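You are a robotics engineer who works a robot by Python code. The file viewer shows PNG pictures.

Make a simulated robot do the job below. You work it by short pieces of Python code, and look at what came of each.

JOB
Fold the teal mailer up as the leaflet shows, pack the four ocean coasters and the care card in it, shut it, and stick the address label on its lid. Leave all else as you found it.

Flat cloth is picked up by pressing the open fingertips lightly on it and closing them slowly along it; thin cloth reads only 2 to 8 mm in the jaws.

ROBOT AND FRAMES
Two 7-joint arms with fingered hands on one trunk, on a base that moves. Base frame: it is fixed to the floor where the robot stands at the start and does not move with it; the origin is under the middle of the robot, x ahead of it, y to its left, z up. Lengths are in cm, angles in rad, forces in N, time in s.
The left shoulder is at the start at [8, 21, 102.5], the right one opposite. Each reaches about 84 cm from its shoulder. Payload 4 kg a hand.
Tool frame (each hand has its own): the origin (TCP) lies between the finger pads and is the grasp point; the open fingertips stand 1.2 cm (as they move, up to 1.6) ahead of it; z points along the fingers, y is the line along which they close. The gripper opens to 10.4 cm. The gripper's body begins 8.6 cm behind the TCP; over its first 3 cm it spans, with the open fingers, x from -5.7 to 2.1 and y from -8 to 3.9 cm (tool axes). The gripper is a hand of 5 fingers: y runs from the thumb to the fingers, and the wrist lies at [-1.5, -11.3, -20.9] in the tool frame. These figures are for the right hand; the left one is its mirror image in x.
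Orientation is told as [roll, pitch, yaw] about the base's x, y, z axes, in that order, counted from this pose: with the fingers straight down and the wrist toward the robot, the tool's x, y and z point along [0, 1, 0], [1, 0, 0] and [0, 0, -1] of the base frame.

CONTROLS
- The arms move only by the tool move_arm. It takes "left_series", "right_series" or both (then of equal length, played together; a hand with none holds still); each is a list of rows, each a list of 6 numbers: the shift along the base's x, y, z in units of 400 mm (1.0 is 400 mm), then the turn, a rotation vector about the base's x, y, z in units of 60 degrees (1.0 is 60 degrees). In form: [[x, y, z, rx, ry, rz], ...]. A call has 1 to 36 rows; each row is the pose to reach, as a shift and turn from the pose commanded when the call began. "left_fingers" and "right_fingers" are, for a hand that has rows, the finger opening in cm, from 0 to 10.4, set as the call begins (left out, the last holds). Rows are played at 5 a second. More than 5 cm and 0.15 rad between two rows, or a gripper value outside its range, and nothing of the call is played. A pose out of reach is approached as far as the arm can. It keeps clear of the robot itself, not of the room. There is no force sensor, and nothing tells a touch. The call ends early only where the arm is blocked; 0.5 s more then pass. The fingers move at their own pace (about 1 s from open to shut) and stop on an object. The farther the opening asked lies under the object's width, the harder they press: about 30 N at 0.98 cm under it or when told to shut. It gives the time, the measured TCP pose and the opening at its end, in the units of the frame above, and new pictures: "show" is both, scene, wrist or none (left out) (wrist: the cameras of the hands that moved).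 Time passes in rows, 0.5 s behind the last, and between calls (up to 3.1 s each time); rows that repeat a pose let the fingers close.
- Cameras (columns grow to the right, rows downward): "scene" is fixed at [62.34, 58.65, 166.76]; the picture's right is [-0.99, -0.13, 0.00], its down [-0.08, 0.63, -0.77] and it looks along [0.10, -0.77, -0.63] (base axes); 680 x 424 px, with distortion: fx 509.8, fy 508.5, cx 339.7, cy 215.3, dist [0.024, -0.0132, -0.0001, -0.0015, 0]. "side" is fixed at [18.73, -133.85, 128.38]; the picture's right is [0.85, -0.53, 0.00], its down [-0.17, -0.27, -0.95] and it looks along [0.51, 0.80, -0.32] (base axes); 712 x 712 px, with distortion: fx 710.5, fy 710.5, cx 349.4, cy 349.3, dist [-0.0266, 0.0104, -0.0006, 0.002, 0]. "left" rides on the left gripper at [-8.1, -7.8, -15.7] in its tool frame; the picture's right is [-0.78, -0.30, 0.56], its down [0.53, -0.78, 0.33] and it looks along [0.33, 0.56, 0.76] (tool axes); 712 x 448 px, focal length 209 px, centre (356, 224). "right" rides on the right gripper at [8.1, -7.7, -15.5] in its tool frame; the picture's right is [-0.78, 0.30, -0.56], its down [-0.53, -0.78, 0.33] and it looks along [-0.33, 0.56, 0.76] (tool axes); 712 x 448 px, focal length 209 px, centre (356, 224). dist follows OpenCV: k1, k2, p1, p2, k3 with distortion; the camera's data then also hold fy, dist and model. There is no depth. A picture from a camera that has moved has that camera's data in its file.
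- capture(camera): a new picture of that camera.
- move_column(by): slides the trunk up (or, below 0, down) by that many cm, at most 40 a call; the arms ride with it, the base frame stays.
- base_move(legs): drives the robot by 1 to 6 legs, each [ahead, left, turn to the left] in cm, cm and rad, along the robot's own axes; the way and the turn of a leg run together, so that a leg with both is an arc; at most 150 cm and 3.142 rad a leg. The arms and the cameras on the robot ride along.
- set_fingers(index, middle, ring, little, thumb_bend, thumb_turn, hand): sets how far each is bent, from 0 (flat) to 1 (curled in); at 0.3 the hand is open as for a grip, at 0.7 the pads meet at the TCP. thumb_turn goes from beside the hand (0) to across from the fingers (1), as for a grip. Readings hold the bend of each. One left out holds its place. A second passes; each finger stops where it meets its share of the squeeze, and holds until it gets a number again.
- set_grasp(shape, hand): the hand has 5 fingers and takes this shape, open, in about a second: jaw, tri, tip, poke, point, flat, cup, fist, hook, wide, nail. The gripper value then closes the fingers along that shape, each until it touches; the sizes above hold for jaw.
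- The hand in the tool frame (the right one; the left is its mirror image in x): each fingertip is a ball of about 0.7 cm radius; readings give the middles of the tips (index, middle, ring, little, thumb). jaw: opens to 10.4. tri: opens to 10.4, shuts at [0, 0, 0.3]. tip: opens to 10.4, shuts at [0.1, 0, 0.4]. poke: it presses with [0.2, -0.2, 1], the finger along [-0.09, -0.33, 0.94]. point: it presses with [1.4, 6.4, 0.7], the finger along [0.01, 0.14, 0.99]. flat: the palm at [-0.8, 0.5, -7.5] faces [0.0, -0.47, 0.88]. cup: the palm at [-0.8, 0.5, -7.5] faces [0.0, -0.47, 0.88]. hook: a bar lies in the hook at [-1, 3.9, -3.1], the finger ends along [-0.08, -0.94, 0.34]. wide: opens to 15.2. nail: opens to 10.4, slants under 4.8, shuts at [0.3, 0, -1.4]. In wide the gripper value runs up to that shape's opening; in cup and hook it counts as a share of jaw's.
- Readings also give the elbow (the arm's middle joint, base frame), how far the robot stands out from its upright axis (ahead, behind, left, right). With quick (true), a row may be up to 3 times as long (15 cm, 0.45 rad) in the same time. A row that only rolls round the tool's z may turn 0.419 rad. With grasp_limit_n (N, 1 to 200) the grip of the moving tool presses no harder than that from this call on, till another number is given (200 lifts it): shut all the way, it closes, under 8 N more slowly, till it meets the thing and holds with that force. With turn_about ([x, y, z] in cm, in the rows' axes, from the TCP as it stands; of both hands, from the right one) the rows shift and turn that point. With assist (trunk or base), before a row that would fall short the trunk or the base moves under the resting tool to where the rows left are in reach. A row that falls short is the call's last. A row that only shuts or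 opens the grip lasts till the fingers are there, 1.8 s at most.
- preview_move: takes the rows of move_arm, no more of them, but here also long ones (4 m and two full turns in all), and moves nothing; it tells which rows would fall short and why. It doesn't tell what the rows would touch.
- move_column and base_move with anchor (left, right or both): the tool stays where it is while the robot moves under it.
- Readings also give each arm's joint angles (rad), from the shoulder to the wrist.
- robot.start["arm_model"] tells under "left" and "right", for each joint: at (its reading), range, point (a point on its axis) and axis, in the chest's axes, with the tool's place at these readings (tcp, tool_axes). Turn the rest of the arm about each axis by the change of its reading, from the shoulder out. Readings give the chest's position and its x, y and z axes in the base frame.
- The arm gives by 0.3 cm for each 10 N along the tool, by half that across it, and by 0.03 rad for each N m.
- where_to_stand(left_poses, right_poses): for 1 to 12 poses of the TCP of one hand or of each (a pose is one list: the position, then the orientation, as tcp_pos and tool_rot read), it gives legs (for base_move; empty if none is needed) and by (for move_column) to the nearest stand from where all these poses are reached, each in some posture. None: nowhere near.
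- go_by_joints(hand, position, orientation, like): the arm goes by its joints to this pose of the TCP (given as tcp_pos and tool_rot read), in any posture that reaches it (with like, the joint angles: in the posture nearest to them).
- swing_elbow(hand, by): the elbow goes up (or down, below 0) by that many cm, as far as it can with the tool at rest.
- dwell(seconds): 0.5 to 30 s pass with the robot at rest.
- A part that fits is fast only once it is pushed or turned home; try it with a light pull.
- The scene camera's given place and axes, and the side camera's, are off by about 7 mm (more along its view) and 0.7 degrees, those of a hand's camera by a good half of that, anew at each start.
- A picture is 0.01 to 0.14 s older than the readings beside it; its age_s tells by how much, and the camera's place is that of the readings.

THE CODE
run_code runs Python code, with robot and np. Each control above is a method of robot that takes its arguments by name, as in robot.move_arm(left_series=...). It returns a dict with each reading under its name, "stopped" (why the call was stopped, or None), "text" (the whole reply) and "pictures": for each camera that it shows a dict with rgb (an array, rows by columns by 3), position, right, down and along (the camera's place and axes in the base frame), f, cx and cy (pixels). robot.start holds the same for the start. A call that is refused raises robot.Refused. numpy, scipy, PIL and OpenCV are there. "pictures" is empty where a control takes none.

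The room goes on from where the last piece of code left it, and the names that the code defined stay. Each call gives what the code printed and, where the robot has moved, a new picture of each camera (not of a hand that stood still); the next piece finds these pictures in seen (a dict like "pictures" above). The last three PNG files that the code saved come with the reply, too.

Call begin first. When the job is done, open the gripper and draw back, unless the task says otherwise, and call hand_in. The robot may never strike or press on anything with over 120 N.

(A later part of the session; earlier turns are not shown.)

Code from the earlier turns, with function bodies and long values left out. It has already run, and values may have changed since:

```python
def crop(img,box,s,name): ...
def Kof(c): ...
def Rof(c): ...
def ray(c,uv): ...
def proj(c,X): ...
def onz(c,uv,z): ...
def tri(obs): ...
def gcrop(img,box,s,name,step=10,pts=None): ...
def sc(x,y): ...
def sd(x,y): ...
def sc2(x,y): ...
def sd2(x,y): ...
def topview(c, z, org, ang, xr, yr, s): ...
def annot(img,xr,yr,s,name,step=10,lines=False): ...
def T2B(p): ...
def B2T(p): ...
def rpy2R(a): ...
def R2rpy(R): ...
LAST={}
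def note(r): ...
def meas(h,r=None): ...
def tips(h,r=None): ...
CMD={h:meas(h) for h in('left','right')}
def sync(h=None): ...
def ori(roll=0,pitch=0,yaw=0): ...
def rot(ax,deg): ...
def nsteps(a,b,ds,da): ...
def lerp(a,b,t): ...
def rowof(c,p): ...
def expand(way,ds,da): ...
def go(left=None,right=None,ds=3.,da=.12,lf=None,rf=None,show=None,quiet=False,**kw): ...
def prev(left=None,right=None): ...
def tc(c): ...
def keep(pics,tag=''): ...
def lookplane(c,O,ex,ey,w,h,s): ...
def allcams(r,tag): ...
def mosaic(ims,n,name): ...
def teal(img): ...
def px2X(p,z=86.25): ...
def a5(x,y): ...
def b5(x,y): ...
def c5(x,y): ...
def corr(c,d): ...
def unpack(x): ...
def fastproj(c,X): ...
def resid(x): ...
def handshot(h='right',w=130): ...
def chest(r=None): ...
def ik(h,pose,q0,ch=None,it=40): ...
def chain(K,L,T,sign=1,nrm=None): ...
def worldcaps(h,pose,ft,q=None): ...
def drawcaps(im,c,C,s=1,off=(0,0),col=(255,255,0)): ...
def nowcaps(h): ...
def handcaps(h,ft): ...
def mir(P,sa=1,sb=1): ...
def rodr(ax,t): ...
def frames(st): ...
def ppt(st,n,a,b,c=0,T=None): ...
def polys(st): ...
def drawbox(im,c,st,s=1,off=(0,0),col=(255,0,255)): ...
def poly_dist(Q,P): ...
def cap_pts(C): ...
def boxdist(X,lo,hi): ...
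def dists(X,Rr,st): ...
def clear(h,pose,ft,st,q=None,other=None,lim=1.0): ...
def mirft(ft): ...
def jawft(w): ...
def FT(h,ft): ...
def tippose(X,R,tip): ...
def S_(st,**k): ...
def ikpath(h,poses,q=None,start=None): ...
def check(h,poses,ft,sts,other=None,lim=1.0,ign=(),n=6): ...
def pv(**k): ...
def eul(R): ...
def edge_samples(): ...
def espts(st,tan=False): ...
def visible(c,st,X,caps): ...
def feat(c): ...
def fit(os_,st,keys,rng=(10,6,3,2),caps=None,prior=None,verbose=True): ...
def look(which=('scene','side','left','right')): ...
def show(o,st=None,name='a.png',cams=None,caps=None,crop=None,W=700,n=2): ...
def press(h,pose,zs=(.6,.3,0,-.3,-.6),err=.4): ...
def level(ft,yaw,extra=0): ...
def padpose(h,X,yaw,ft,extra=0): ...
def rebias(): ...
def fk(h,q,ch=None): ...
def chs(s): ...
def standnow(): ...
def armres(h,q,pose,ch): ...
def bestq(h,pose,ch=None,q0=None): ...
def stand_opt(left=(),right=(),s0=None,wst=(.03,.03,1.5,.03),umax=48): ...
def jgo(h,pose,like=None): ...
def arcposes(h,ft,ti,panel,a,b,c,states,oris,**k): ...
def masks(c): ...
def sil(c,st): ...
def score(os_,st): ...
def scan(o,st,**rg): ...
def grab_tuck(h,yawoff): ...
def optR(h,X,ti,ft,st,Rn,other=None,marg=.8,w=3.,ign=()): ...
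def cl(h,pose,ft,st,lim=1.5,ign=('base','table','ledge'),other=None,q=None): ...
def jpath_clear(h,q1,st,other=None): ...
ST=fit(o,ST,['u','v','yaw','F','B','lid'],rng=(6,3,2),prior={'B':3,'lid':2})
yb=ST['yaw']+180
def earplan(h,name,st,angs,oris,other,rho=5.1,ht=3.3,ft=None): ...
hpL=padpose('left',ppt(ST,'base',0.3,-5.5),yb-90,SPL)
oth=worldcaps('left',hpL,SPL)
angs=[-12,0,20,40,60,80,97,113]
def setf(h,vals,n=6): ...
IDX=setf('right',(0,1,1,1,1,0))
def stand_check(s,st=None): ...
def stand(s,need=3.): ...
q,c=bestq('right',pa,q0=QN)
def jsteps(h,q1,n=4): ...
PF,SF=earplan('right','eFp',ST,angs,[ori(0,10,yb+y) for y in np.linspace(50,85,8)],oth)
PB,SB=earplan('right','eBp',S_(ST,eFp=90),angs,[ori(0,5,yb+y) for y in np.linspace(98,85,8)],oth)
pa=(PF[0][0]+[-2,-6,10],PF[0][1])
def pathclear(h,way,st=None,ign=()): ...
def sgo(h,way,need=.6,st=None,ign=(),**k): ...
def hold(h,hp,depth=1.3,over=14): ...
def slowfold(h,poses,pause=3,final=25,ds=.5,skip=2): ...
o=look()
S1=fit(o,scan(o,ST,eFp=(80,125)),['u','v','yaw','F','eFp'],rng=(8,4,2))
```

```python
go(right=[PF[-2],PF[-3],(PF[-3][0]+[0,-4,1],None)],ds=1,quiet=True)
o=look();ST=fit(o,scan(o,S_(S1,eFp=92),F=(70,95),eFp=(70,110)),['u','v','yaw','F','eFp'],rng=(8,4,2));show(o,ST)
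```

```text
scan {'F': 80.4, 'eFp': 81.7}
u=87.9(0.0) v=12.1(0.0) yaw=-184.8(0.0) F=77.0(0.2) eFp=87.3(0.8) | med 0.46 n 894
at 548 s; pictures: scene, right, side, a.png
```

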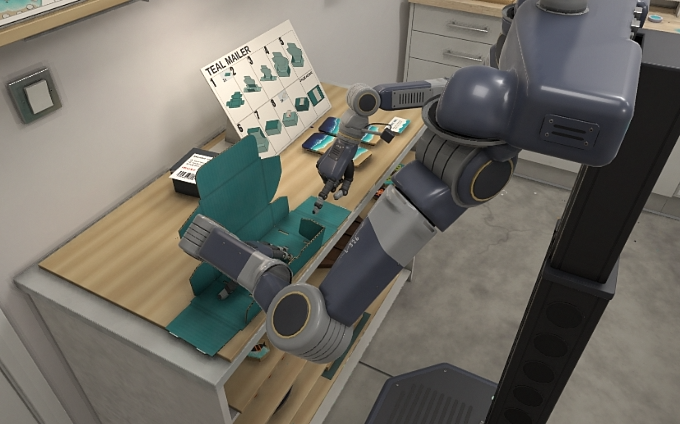

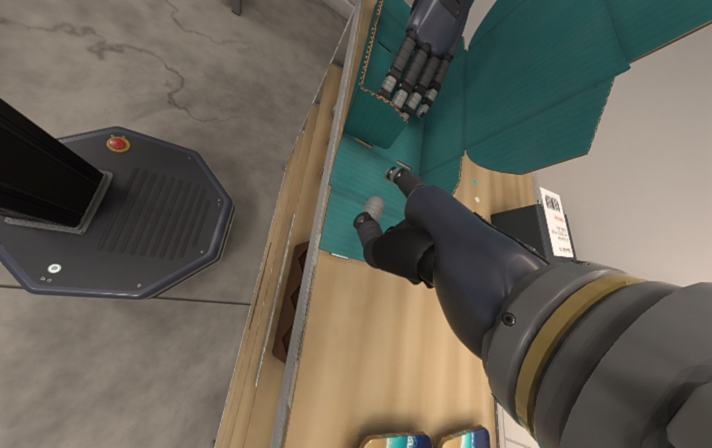

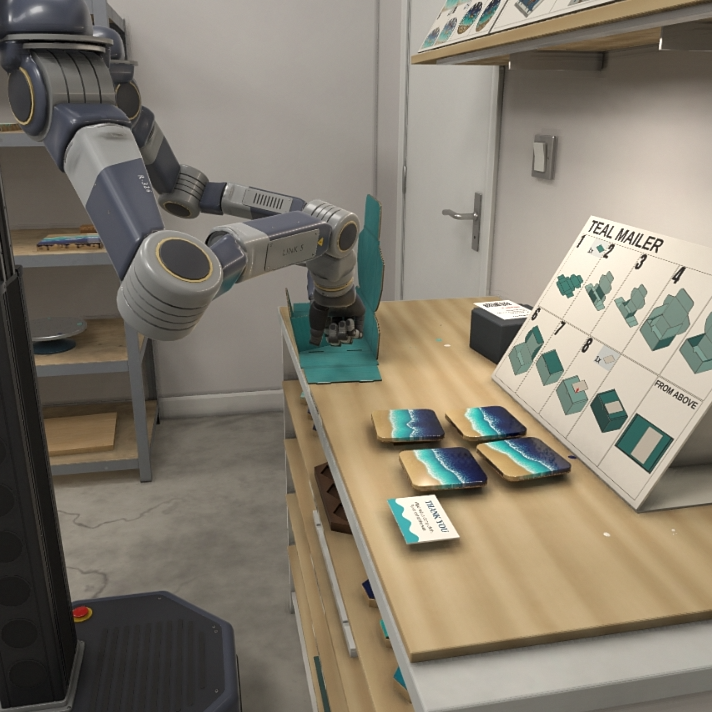

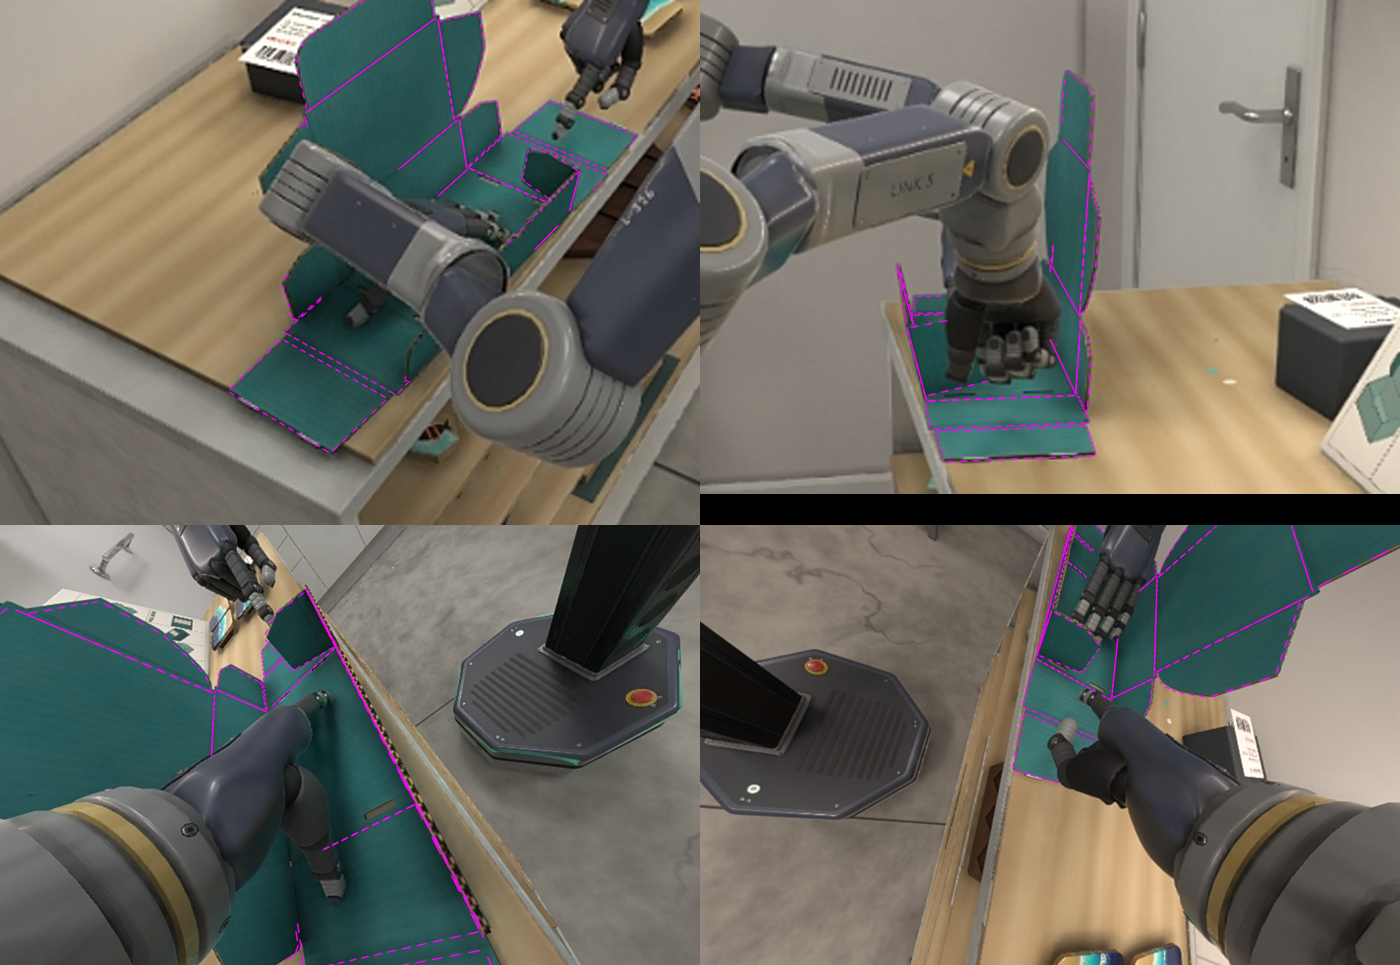

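```python
oth=nowcaps('left')
PB,SB=earplan('right','eBp',ST,angs,[ori(0,5,yb+y) for y in np.linspace(98,85,8)],oth)
for p,s_ in list(zip(PB,SB))[4:]: print(p[0],eul(p[1]),cl('right',p,IDX,s_,1.5,(),oth))
sgo('right',[(CMD['right'][0]+[0,-5,1],None),(PB[0][0]+[0,-5,1],PB[0][1]),(PB[0][0]+[.5,0,0],PB[0][1])])
slowfold('right',PB)
o=look();S1=fit(o,scan(o,ST,B=(72,92),eBp=(80,125)),['u','v','yaw','B','eBp'],rng=(8,4,2))
go(right=[PB[-2],PB[-3],(PB[-3][0]+[0,-4,1],None)],ds=1,quiet=True)
o=look();ST=fit(o,scan(o,S_(S1,eBp=88),B=(72,92),eBp=(70,110)),['u','v','yaw','B','eBp','F','eFp'],rng=(8,4,2));show(o,ST)
```

```text
[ 90.25 -11.24  88.03] [ 0.  5. 86.] t0/eBp:0.1 m0/eBp:0.9
[89.15 -9.63 88.08] [-0.  5. 85.] t0/eBp:0.1 m0/eBp:1.0
[88.64 -8.12 88.1 ] [-0.  5. 83.] t0/eBp:0.1 m0/eBp:1.0
[88.55 -6.68 88.09] [ 0.  5. 81.] t0/eBp:0.1 m0/eBp:0.9 palm/dp:1.5
scan {'B': 74.5, 'eBp': 117.5}
u=88.0(0.0) v=12.1(0.0) yaw=-184.7(0.0) B=75.0(0.1) eBp=114.6(0.7) | med 0.49 n 809
scan {'B': 73.7, 'eBp': 80.0}
u=88.0(0.0) v=12.1(0.0) yaw=-184.6(0.0) B=74.0(0.1) eBp=75.7(1.2) F=77.0(0.2) eFp=86.7(1.0) | med 0.47 n 837
at 604 s; pictures: scene, right, side, a.png
```

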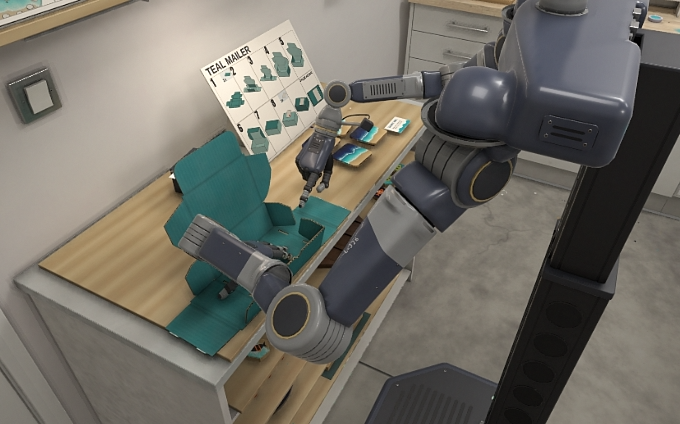

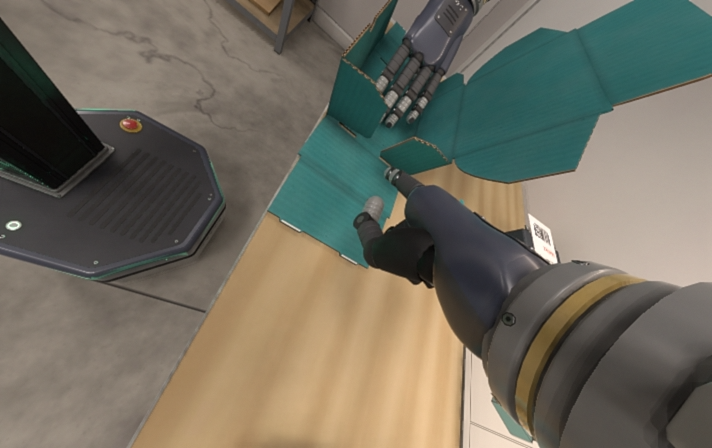

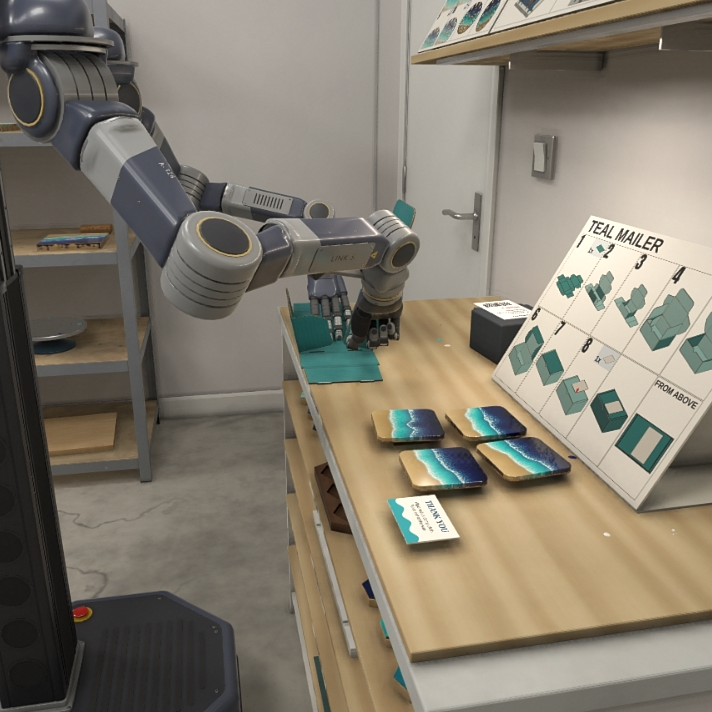

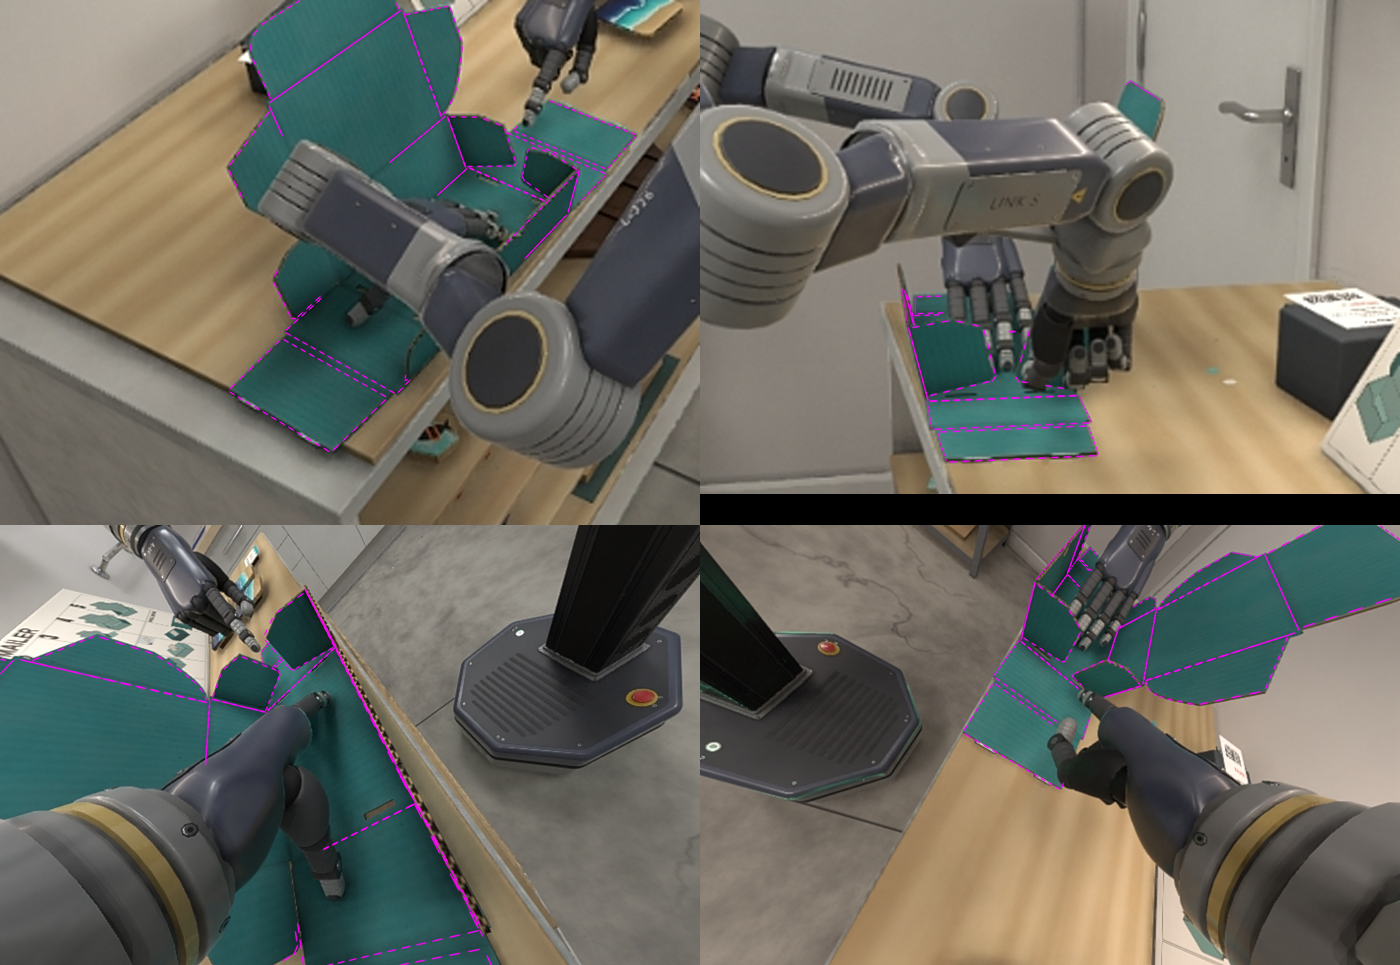

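```python
oth=nowcaps('left')
sts=[S_(ST,B=t) for t in(68,74,80,86,91)]
PW=arcposes('right',IDX,0,'lid',-6.65-11.5,7.5,-.95,sts,[ori(0,-15,yb+108)]*5,other=oth)
for p,s_ in zip(PW,sts): print(p[0],eul(p[1]),cl('right',p,IDX,s_,1.5,(),oth),'|',cl('left',meas('left'),LAST['left_fingertips'],s_,1.))
way=[(CMD['right'][0]+[0,-8,4],None),(PW[0][0]+[0,-11,0],PW[0][1]),PW[0]]
print(pathclear('right',way));pv(right=way+PW)
```

```text
[101.36  -3.08  89.37] [ -5. -32.  96.] t0/lid:0.1 m0/lid:0.1 m0/dp:0.2 t0/dp:0.2 p0/dp:0.3 t4/dp:0.8 palm/dp:0.9 | t4/Sm:-0.1
[100.72  -3.87  90.98] [ -5. -23.  99.] t0/lid:0.1 m0/lid:0.2 m0/dp:0.2 t0/dp:0.3 p0/dp:0.4 t4/dp:0.6 palm/dp:0.9 | t4/Sm:-0.1
[100.43  -4.45  92.87] [ -7. -13. 103.] t0/lid:0.1 m0/lid:0.2 m0/dp:0.3 t0/dp:0.4 p0/dp:0.6 t4/dp:0.8 palm/dp:1.0 p0/lid:1.4 | t4/Sm:-0.1
[98.79 -4.33 92.74] [ -1. -15. 102.] t0/lid:0.1 m0/lid:0.4 m0/dp:0.5 t0/dp:0.5 t4/dp:0.7 p0/dp:0.9 | t4/Sm:-0.1
[97.97 -4.14 92.8 ] [ -0. -15. 104.] t0/lid:0.1 m0/lid:0.5 m0/dp:0.6 t0/dp:0.6 t4/dp:0.9 p0/dp:1.2 | t4/Sm:-0.1
(1.3, 't0', 'lid', '19/19')
right hand would fall short: row 2, 3, 4, 5 (row 2: joint 4 at its end (1 is at the shoulder); short by 2.0 cm and 0.087 rad; another posture of the arm reaches the last pose; with assist the robot looks for a place from which the rows are in reach)
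at 604 s; pictures: scene, side
```

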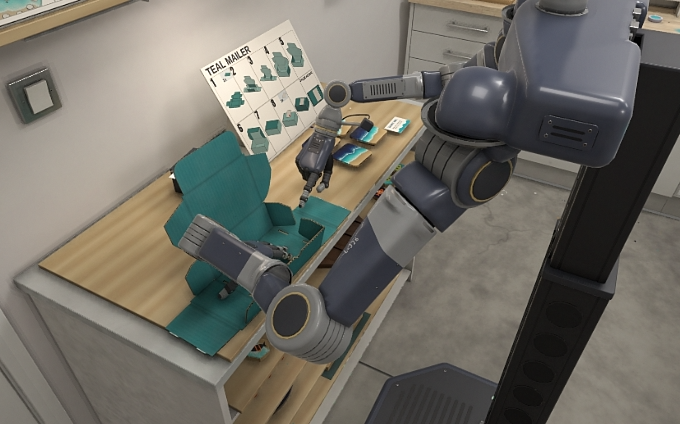

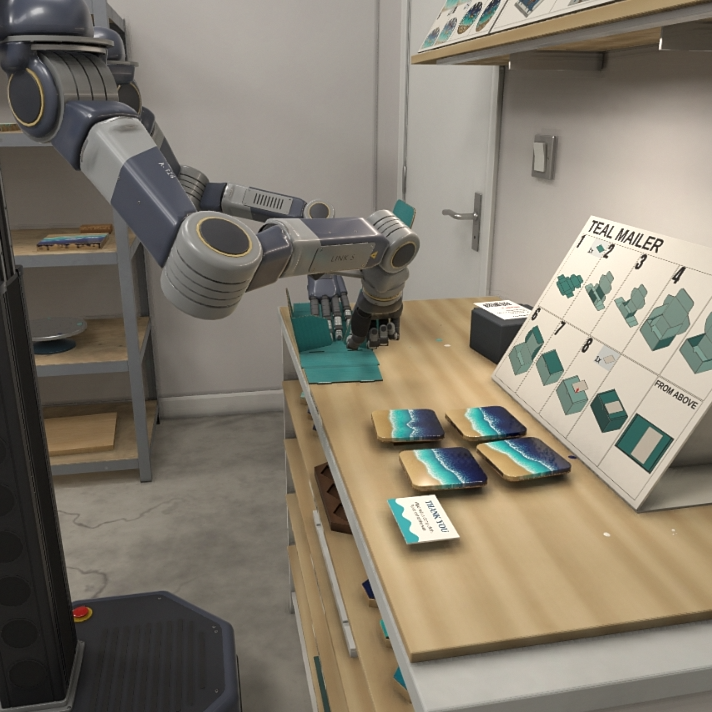

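```python
sts=[S_(ST,F=t) for t in(62,77,84,91.5)]
PW=arcposes('right',IDX,0,'F',6.65+5.5,7,-.95,sts,[ori(0,0,yb+50)]*4,other=oth)
way=[(CMD['right'][0]+[0,-8,6],None),(PW[0][0]+[-2,-8,6],PW[0][1]),(PW[0][0]+[-1,0,0],PW[0][1])]
sgo('right',way);go(right=PW,ds=.5,quiet=True);note(robot.dwell(seconds=3))
o=look();S1=fit(o,S_(ST,F=91),['u','v','yaw','F'],rng=(8,4,2))
go(right=PW[0],ds=.5,quiet=True)
o=look();ST=fit(o,scan(o,S1,F=(70,95)),['u','v','yaw','F','B'],rng=(8,4,2))
note(robot.dwell(seconds=30))
o=look();ST=fit(o,scan(o,ST,F=(70,95)),['u','v','yaw','F','B','eFp','eBp'],rng=(8,4,2))
```

```text
u=87.8(0.0) v=12.0(0.0) yaw=-184.5(0.0) F=92.4(0.2) | med 0.42 n 843
scan {'F': 85.6}
u=87.8(0.0) v=12.0(0.0) yaw=-184.5(0.1) F=87.7(0.2) B=73.8(0.1) | med 0.48 n 911
scan {'F': 85.6}
u=87.8(0.0) v=12.0(0.0) yaw=-184.5(0.1) F=87.6(0.2) B=73.8(0.1) eFp=88.2(1.2) eBp=77.6(0.7) | med 0.48 n 920
at 644 s; pictures: scene, right, side
```

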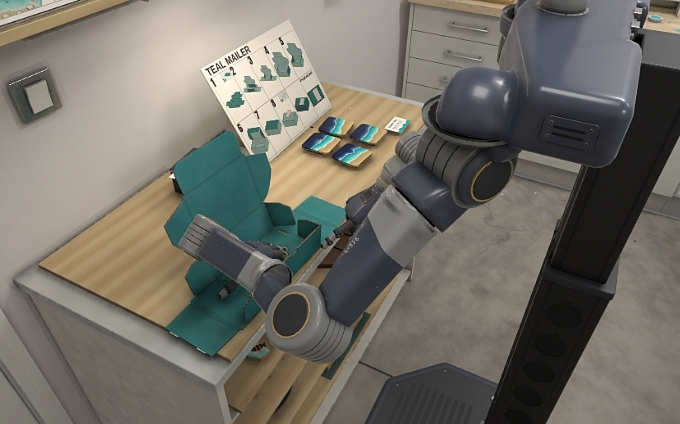

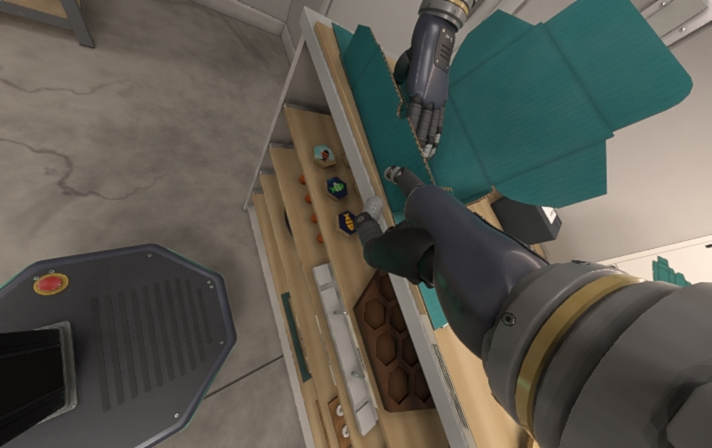

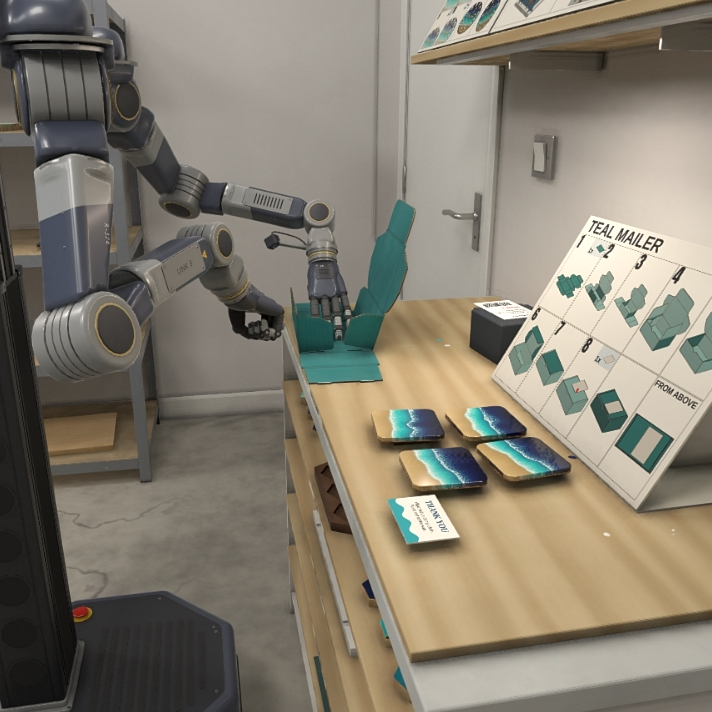

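```python
PB,SB=earplan('right','eBp',ST,[60,78,95,110,125],[ori(0,5,yb+y) for y in(90,88,86,85,85)],oth,rho=4.8)
for p,s_ in list(zip(PB,SB)): print(p[0],eul(p[1]),cl('right',p,IDX,s_,1.5,(),oth))
print(cl('left',meas('left'),LAST['left_fingertips'],SB[-1],2))
sgo('right',[(CMD['right'][0]+[-2,-8,6],None),(PB[0][0]+[-6,-6,4],PB[0][1]),(PB[0][0]+[0,-3,0],PB[0][1]),PB[0]])
slowfold('right',PB,skip=3)
o=look();S1=fit(o,scan(o,ST,B=(62,82),eBp=(100,135)),['u','v','yaw','B','eBp'],rng=(8,4,2))
go(right=[PB[-2],PB[-3],(PB[-3][0]+[0,-4,1],None)],ds=1,quiet=True)
o=look();ST=fit(o,scan(o,S_(S1,eBp=88),B=(62,82),eBp=(70,110)),['u','v','yaw','B','eBp','F','eFp'],rng=(8,4,2));show(o,ST)
```

```text
[ 91.24 -11.31  88.72] [ 0.  5. 86.] t0/eBp:0.1 m0/eBp:0.7
[90.22 -9.97 88.95] [ 0.  5. 84.] t0/eBp:0.1 m0/eBp:0.9
[89.63 -8.55 89.05] [-0.  5. 82.] t0/eBp:0.1 m0/eBp:1.0
[89.59 -7.27 89.05] [ 0.  5. 81.] t0/eBp:0.1 m0/eBp:1.0
[89.88 -6.05 88.84] [-0.  4. 80.] t0/eBp:0.1 m0/eBp:1.0 palm/dp:1.1 p3/dp:1.5
t4/Sm:-0.1 m4/Sm:1.9
scan {'B': 72.8, 'eBp': 132.1}
u=87.8(0.0) v=12.0(0.0) yaw=-184.2(0.1) B=72.7(0.1) eBp=130.4(0.5) | med 0.48 n 807
scan {'B': 72.8, 'eBp': 103.3}
u=87.7(0.0) v=12.0(0.0) yaw=-184.2(0.1) B=72.8(0.1) eBp=102.2(0.6) F=88.3(0.2) eFp=89.4(1.1) | med 0.55 n 832
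at 683 s; pictures: scene, right, side, a.png
```

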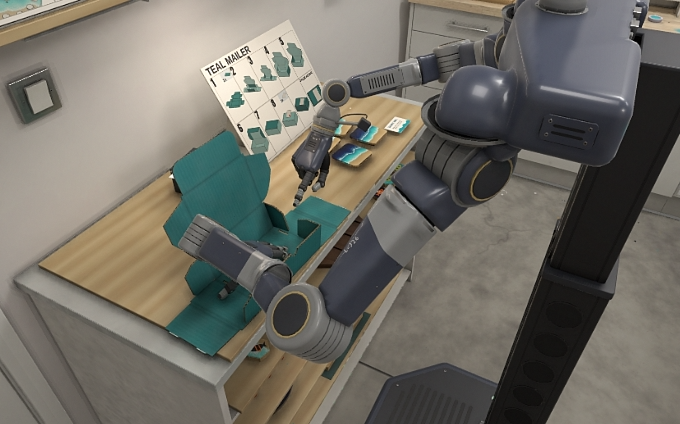

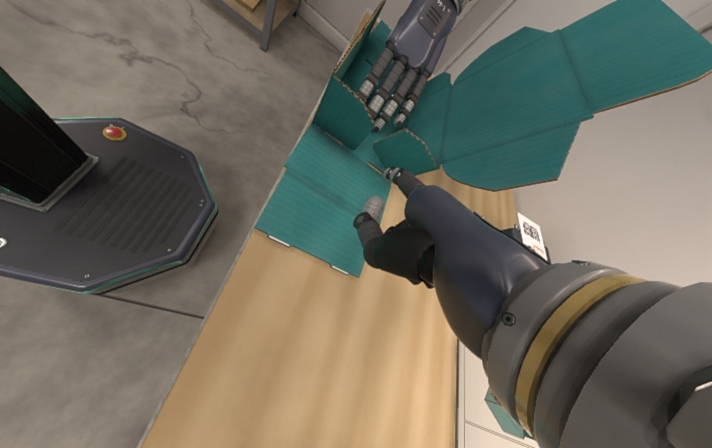

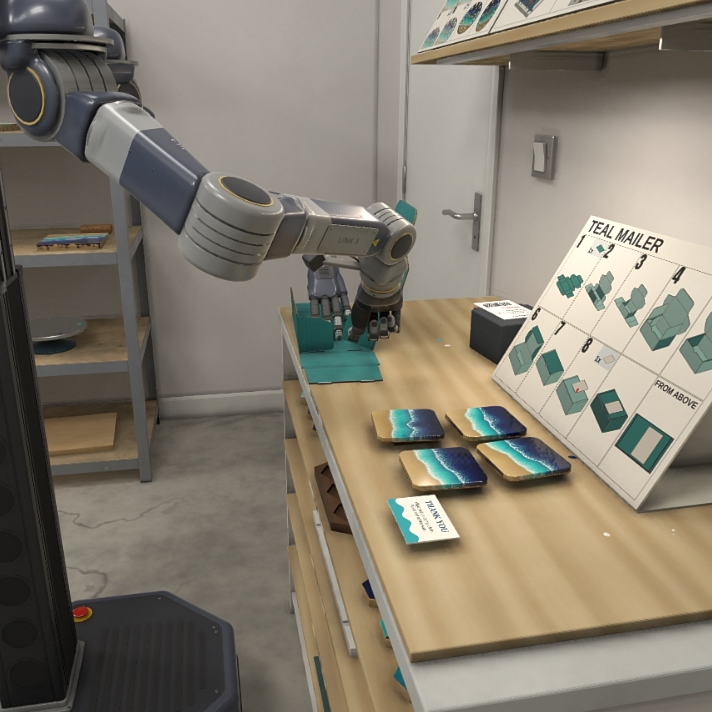

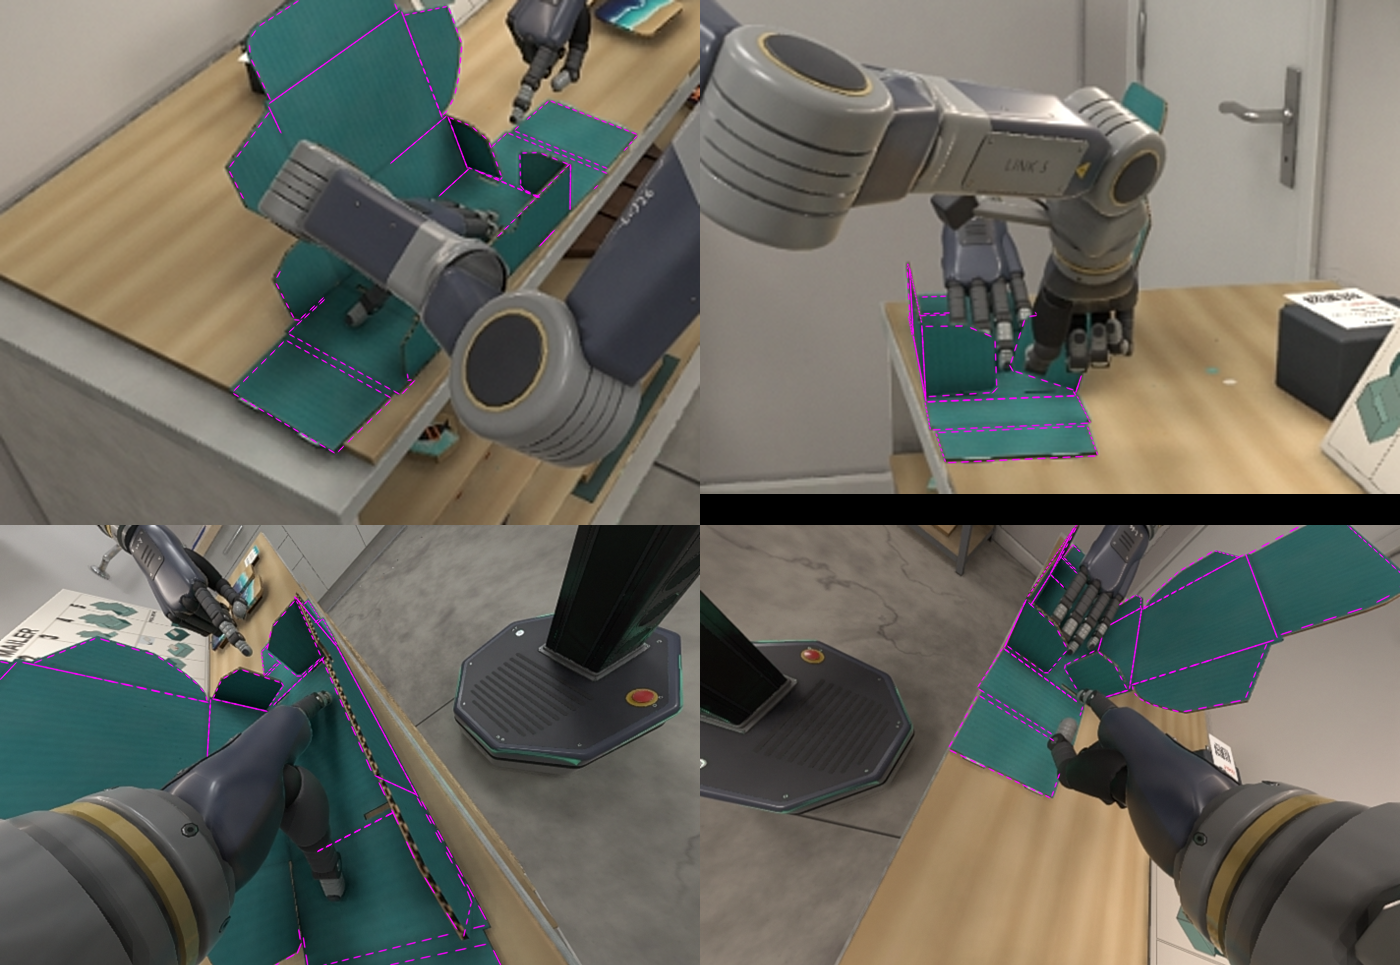

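```python
go(left=[(meas('left')[0]+[0,0,2],None)],ds=1,quiet=True)
sgo('left',[(CMD['left'][0]+[0,2,14],None),(np.array([78,22,110]),ori(0,0,-40))])
sgo('right',[(CMD['right'][0]+[-2,-8,8],None),(np.array([78,-26,108]),ori(0,0,35))])
IDXL=setf('left',(0,1,1,1,1,0));HR=setf('right',(.04,0,.04,0,.68,1));print(IDXL,HR)
stand([41,25,0,130])
o=look();ST=fit(o,ST,['u','v','yaw','B','eBp','F','eFp'],rng=(6,3,2));yb=ST['yaw']+180
hpR=padpose('right',ppt(ST,'base',0.0,1.0),yb+90,HR);oth=worldcaps('right',hpR,HR)
print(hpR[0]+HR@hpR[1].T,cl('right',hpR,HR,S_(ST,eFm=116,eBm=116),2))
angs=[-12,0,20,40,60,80,97,113]
PF,SF=earplan('left','eFm',ST,angs,[ori(0,10,yb-y) for y in np.linspace(50,85,8)],oth,ft=IDXL,rho=4.8)
for p,s_ in list(zip(PF,SF))[::7]: print(p[0],eul(p[1]),cl('left',p,IDXL,s_,1.5,(),oth))
pv(left=[(PF[0][0]+[-2,6,10],PF[0][1])]+PF);pv(right=[(hpR[0]+[-1,0,14],hpR[1]),hpR])
```

```text
[[-1.11  9.61 -2.53]
 [ 1.02 -0.76 -5.66]
 [ 2.51 -0.98 -6.3 ]
 [ 3.4  -1.37 -6.07]
 [-2.12  3.61 -3.66]] [[ 1.12  9.2  -1.96]
 [-1.12 10.57 -1.96]
 [-3.1   9.28 -1.96]
 [-5.41  7.66 -3.55]
 [-0.12 -2.68  0.67]]
sweep (12.5, 'right', 't2', 'lid')
stand now [41.4  24.91] 0.1 129.9
u=87.9(0.0) v=12.1(0.0) yaw=-184.4(0.0) B=72.8(0.1) eBp=102.6(0.6) F=85.1(0.3) eFp=88.2(1.0) | med 0.23 n 1348
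[[87.63 17.21 87.18]
 [89.96 18.38 86.92]
 [91.84 16.96 87.17]
 [94.04 15.51 89.04]
 [87.92  4.99 86.92]] t1/eBm:0.6 t3/B:0.7 m1/eBm:0.8 t4/eBp:0.8 m4/eBp:0.8 m3/B:1.1 t0/eFm:1.3 p4/eBp:1.3
[75.29 35.89 88.45] [  0.  10. -54.] t0/eFm:0.1 m0/eFm:0.2 p0/eFm:1.2
[87.4  31.1  89.02] [  0.  10. -89.] t0/eFm:0.1 m0/eFm:0.7
every row is in reach
every row is in reach
at 710 s; pictures: scene, right, left, side
```

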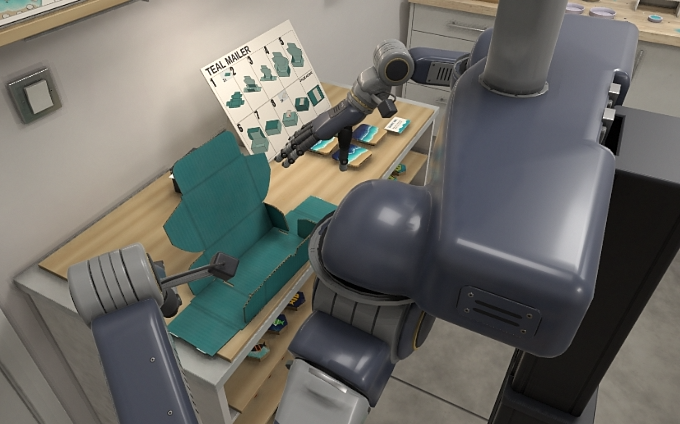

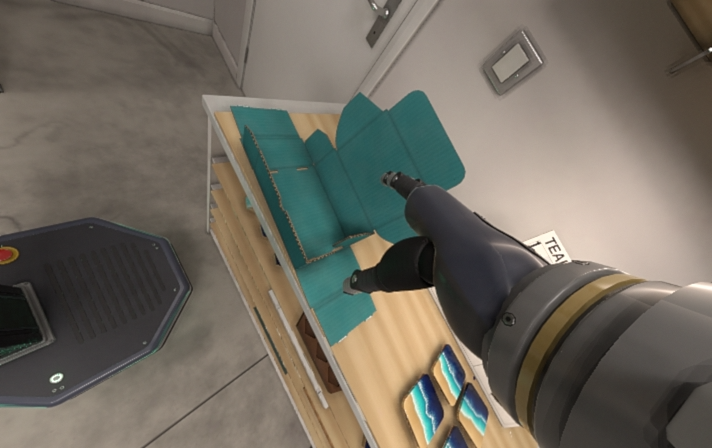

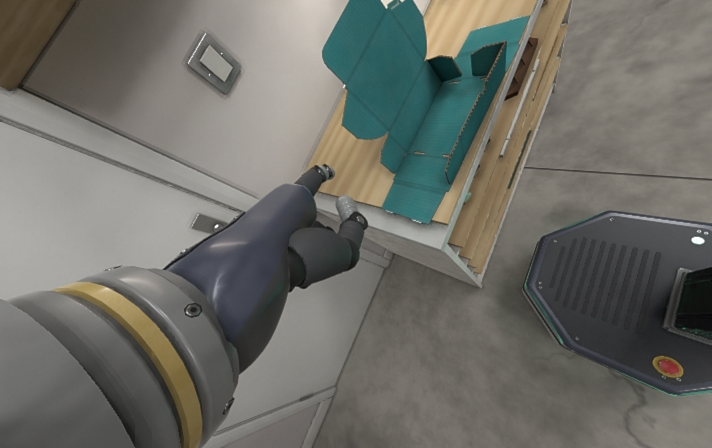

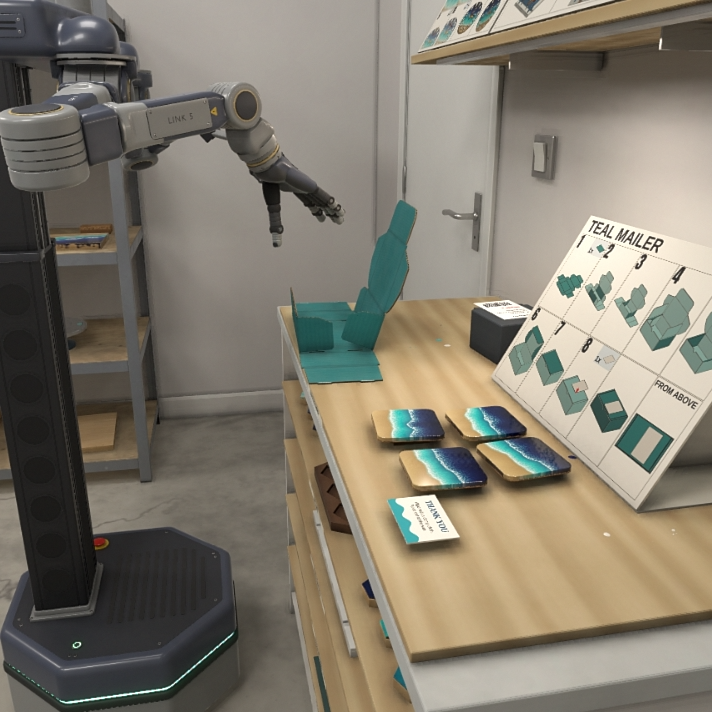

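```python
hpR=padpose('right',ppt(ST,'base',1.4,1.3),yb+90,HR);print(cl('right',hpR,HR,S_(ST,eFm=116,eBm=116),2))
hold('right',hpR,depth=1.1);oth=nowcaps('right')
sgo('left',[(PF[0][0]+[-2,6,10],PF[0][1]),(PF[0][0]+[-1,2,0],PF[0][1])])
slowfold('left',PF)
o=look();S1=fit(o,scan(o,ST,F=(70,92),eFm=(80,130)),['u','v','yaw','F','eFm'],rng=(8,4,2))
go(left=[(CMD['left'][0]+[0,2,0],None),(CMD['left'][0]+[0,8,1],None)],ds=1,quiet=True)
o=look();ST=fit(o,scan(o,S_(S1,eFm=88),F=(70,92),eFm=(70,110)),['u','v','yaw','F','eFm','B'],rng=(8,4,2));show(o,ST)
```

```text
t1/eFm:0.9 t1/eBm:1.3 t4/eBp:1.4 m1/eBm:1.4 m1/eFm:1.4 m4/eBp:1.4 t0/eFm:1.7 t2/eBm:1.9
hold err [0.04 0.44 1.04] [87.12 86.96 87.11 88.99 86.99]
scan {'F': 81.0, 'eFm': 109.2}
u=87.7(0.0) v=12.0(0.0) yaw=-184.4(0.0) F=81.2(0.2) eFm=111.2(0.8) | med 0.50 n 739
scan {'F': 83.8, 'eFm': 80.0}
u=87.8(0.0) v=11.9(0.0) yaw=-184.3(0.0) F=80.8(0.2) eFm=90.3(0.7) B=72.8(0.1) | med 0.48 n 889
at 772 s; pictures: scene, right, left, side, a.png
```

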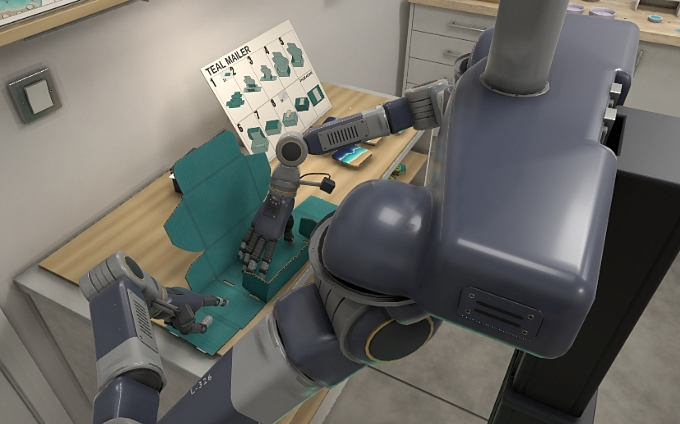

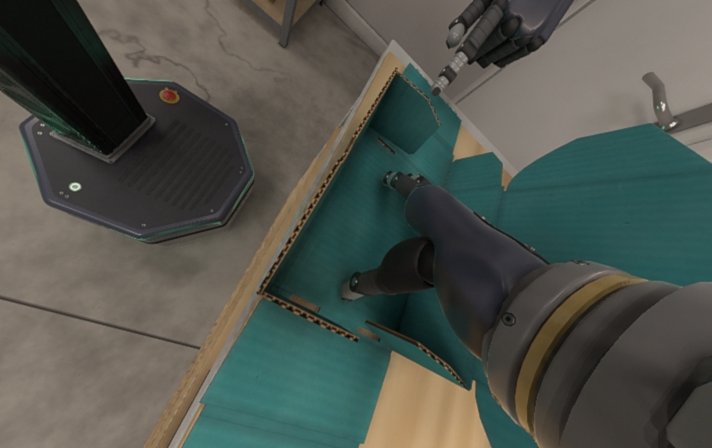

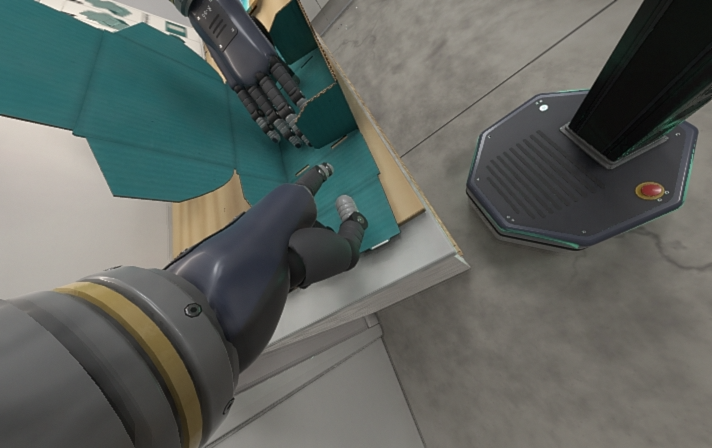

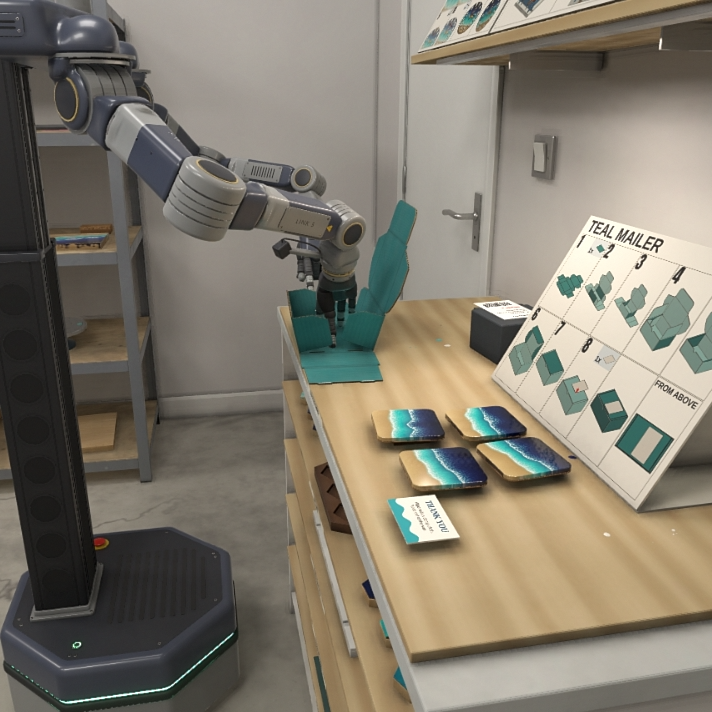

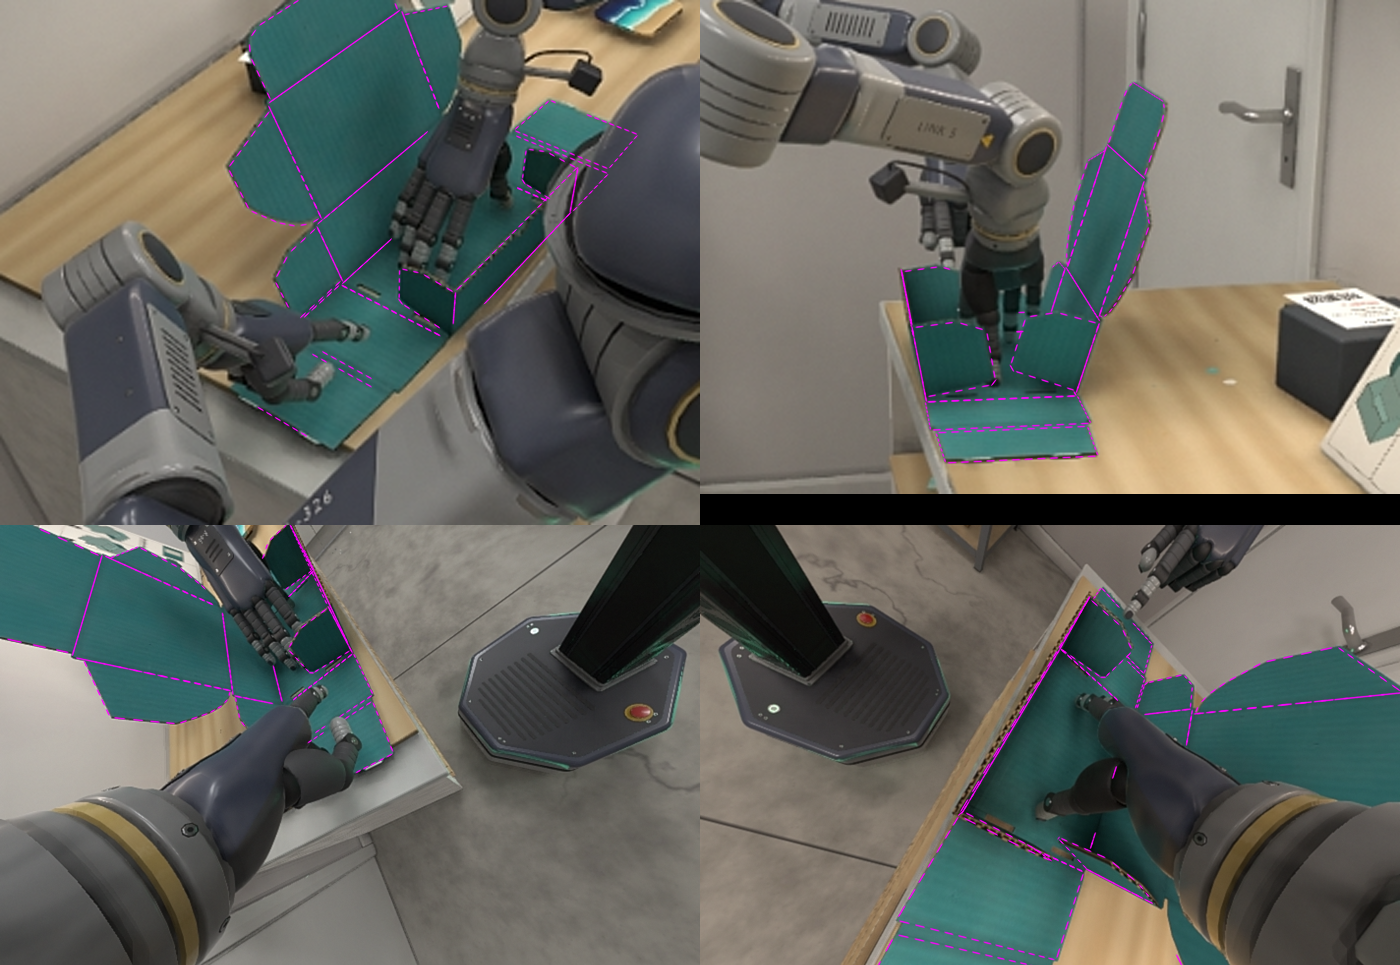

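```python
sts=[S_(ST,eBm=e,B=b) for e,b in zip([-15,0,5,20,40,60,80,97,112],[73,73,84,85,85,83,79,75,73])]
PB=arcposes('left',IDXL,0,'eBm',-(6.65+3.3),-(9.95+4.8),-.95,sts,[ori(0,0,yb-y) for y in np.linspace(98,85,9)],other=oth)
for p,s_ in list(zip(PB,sts)): print(p[0],eul(p[1]),cl('left',p,IDXL,s_,1.2,(),oth))
print(cl('right',meas('right'),LAST['right_fingertips'],S_(ST,B=90),2))
way=[(CMD['left'][0]+[0,4,1],None),(PB[0][0]+[0,5,1],PB[0][1]),(PB[0][0]+[.5,0,0],PB[0][1])]
pv(left=way+PB)
sgo('left',way)
slowfold('left',PB,skip=3)
o=look();S1=fit(o,scan(o,ST,B=(65,92),eBm=(80,130)),['u','v','yaw','B','eBm'],rng=(8,4,2))
go(left=[(CMD['left'][0]+[0,2,0],None),(CMD['left'][0]+[0,8,1],None)],ds=1,quiet=True)
o=look();ST=fit(o,scan(o,S_(S1,eBm=88),B=(65,92),eBm=(70,110)),['u','v','yaw','F','eFm','B','eBm','eBp','eFp'],rng=(8,4,2));show(o,ST)
```

```text
[102.8   33.87  85.22] [ -12.   -5. -114.] m0/eBm:0.1 t0/eBm:0.1 p0/eBm:0.9
[100.85  34.84  85.84] [  -6.   -3. -106.] m0/eBm:0.1 t0/eBm:0.1 p0/eBm:0.9
[99.04 35.46 86.85] [  0.   0. -99.] t0/eBm:0.1 m0/eBm:0.1 p0/eBm:1.0
[97.45 35.6  86.97] [  0.   0. -98.] t0/eBm:0.1 m0/eBm:0.3
[95.54 35.24 87.11] [  0.   0. -96.] t0/eBm:0.1 m0/eBm:0.6
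[94.   34.32 87.34] [  0.   0. -94.] t0/eBm:0.1 m0/eBm:0.8
[93.03 32.97 87.73] [  0.   0. -93.] t0/eBm:0.1 m0/eBm:0.9
[92.64 31.6  88.07] [  0.   0. -91.] t0/eBm:0.1 m0/eBm:1.0
[92.5  30.34 88.18] [  0.   0. -89.] t0/eBm:0.1 m0/eBm:1.0
t4/eBp:0.8 m4/eBp:1.0 t3/B:1.1 m3/B:1.1 palm/lid:1.2 p3/B:1.3 p4/eBp:1.3 wrist/lid:1.3
left hand would fall short: row 2, 3, 4, 5, 6 (row 2: joint 4 at its end (1 is at the shoulder); short by 5.7 cm and 0.175 rad; another posture of the arm reaches the last pose; with assist the robot looks for a place from which the rows are in reach)
Traceback (most recent call last):
  File "code68", line 8, in <module>
    sgo('left',way)
    ~~~^^^^^^^^^^^^
  File "code60", line 15, in sgo
    if 'every row' not in t: raise RuntimeError(t[:300])
                             ^^^^^^^^^^^^^^^^^^^^^^^^^^^
RuntimeError: left hand would fall short: row 2, 3 (row 2: joint 4 at its end (1 is at the shoulder); short by 5.7 cm and 0.175 rad; no clear posture reaches the last pose from here; it does with the base 10.0 cm ahead and 0.0 to the left and the trunk moved by -15.0; with assist the robot looks for a place from
at 772 s; pictures: scene, side
```

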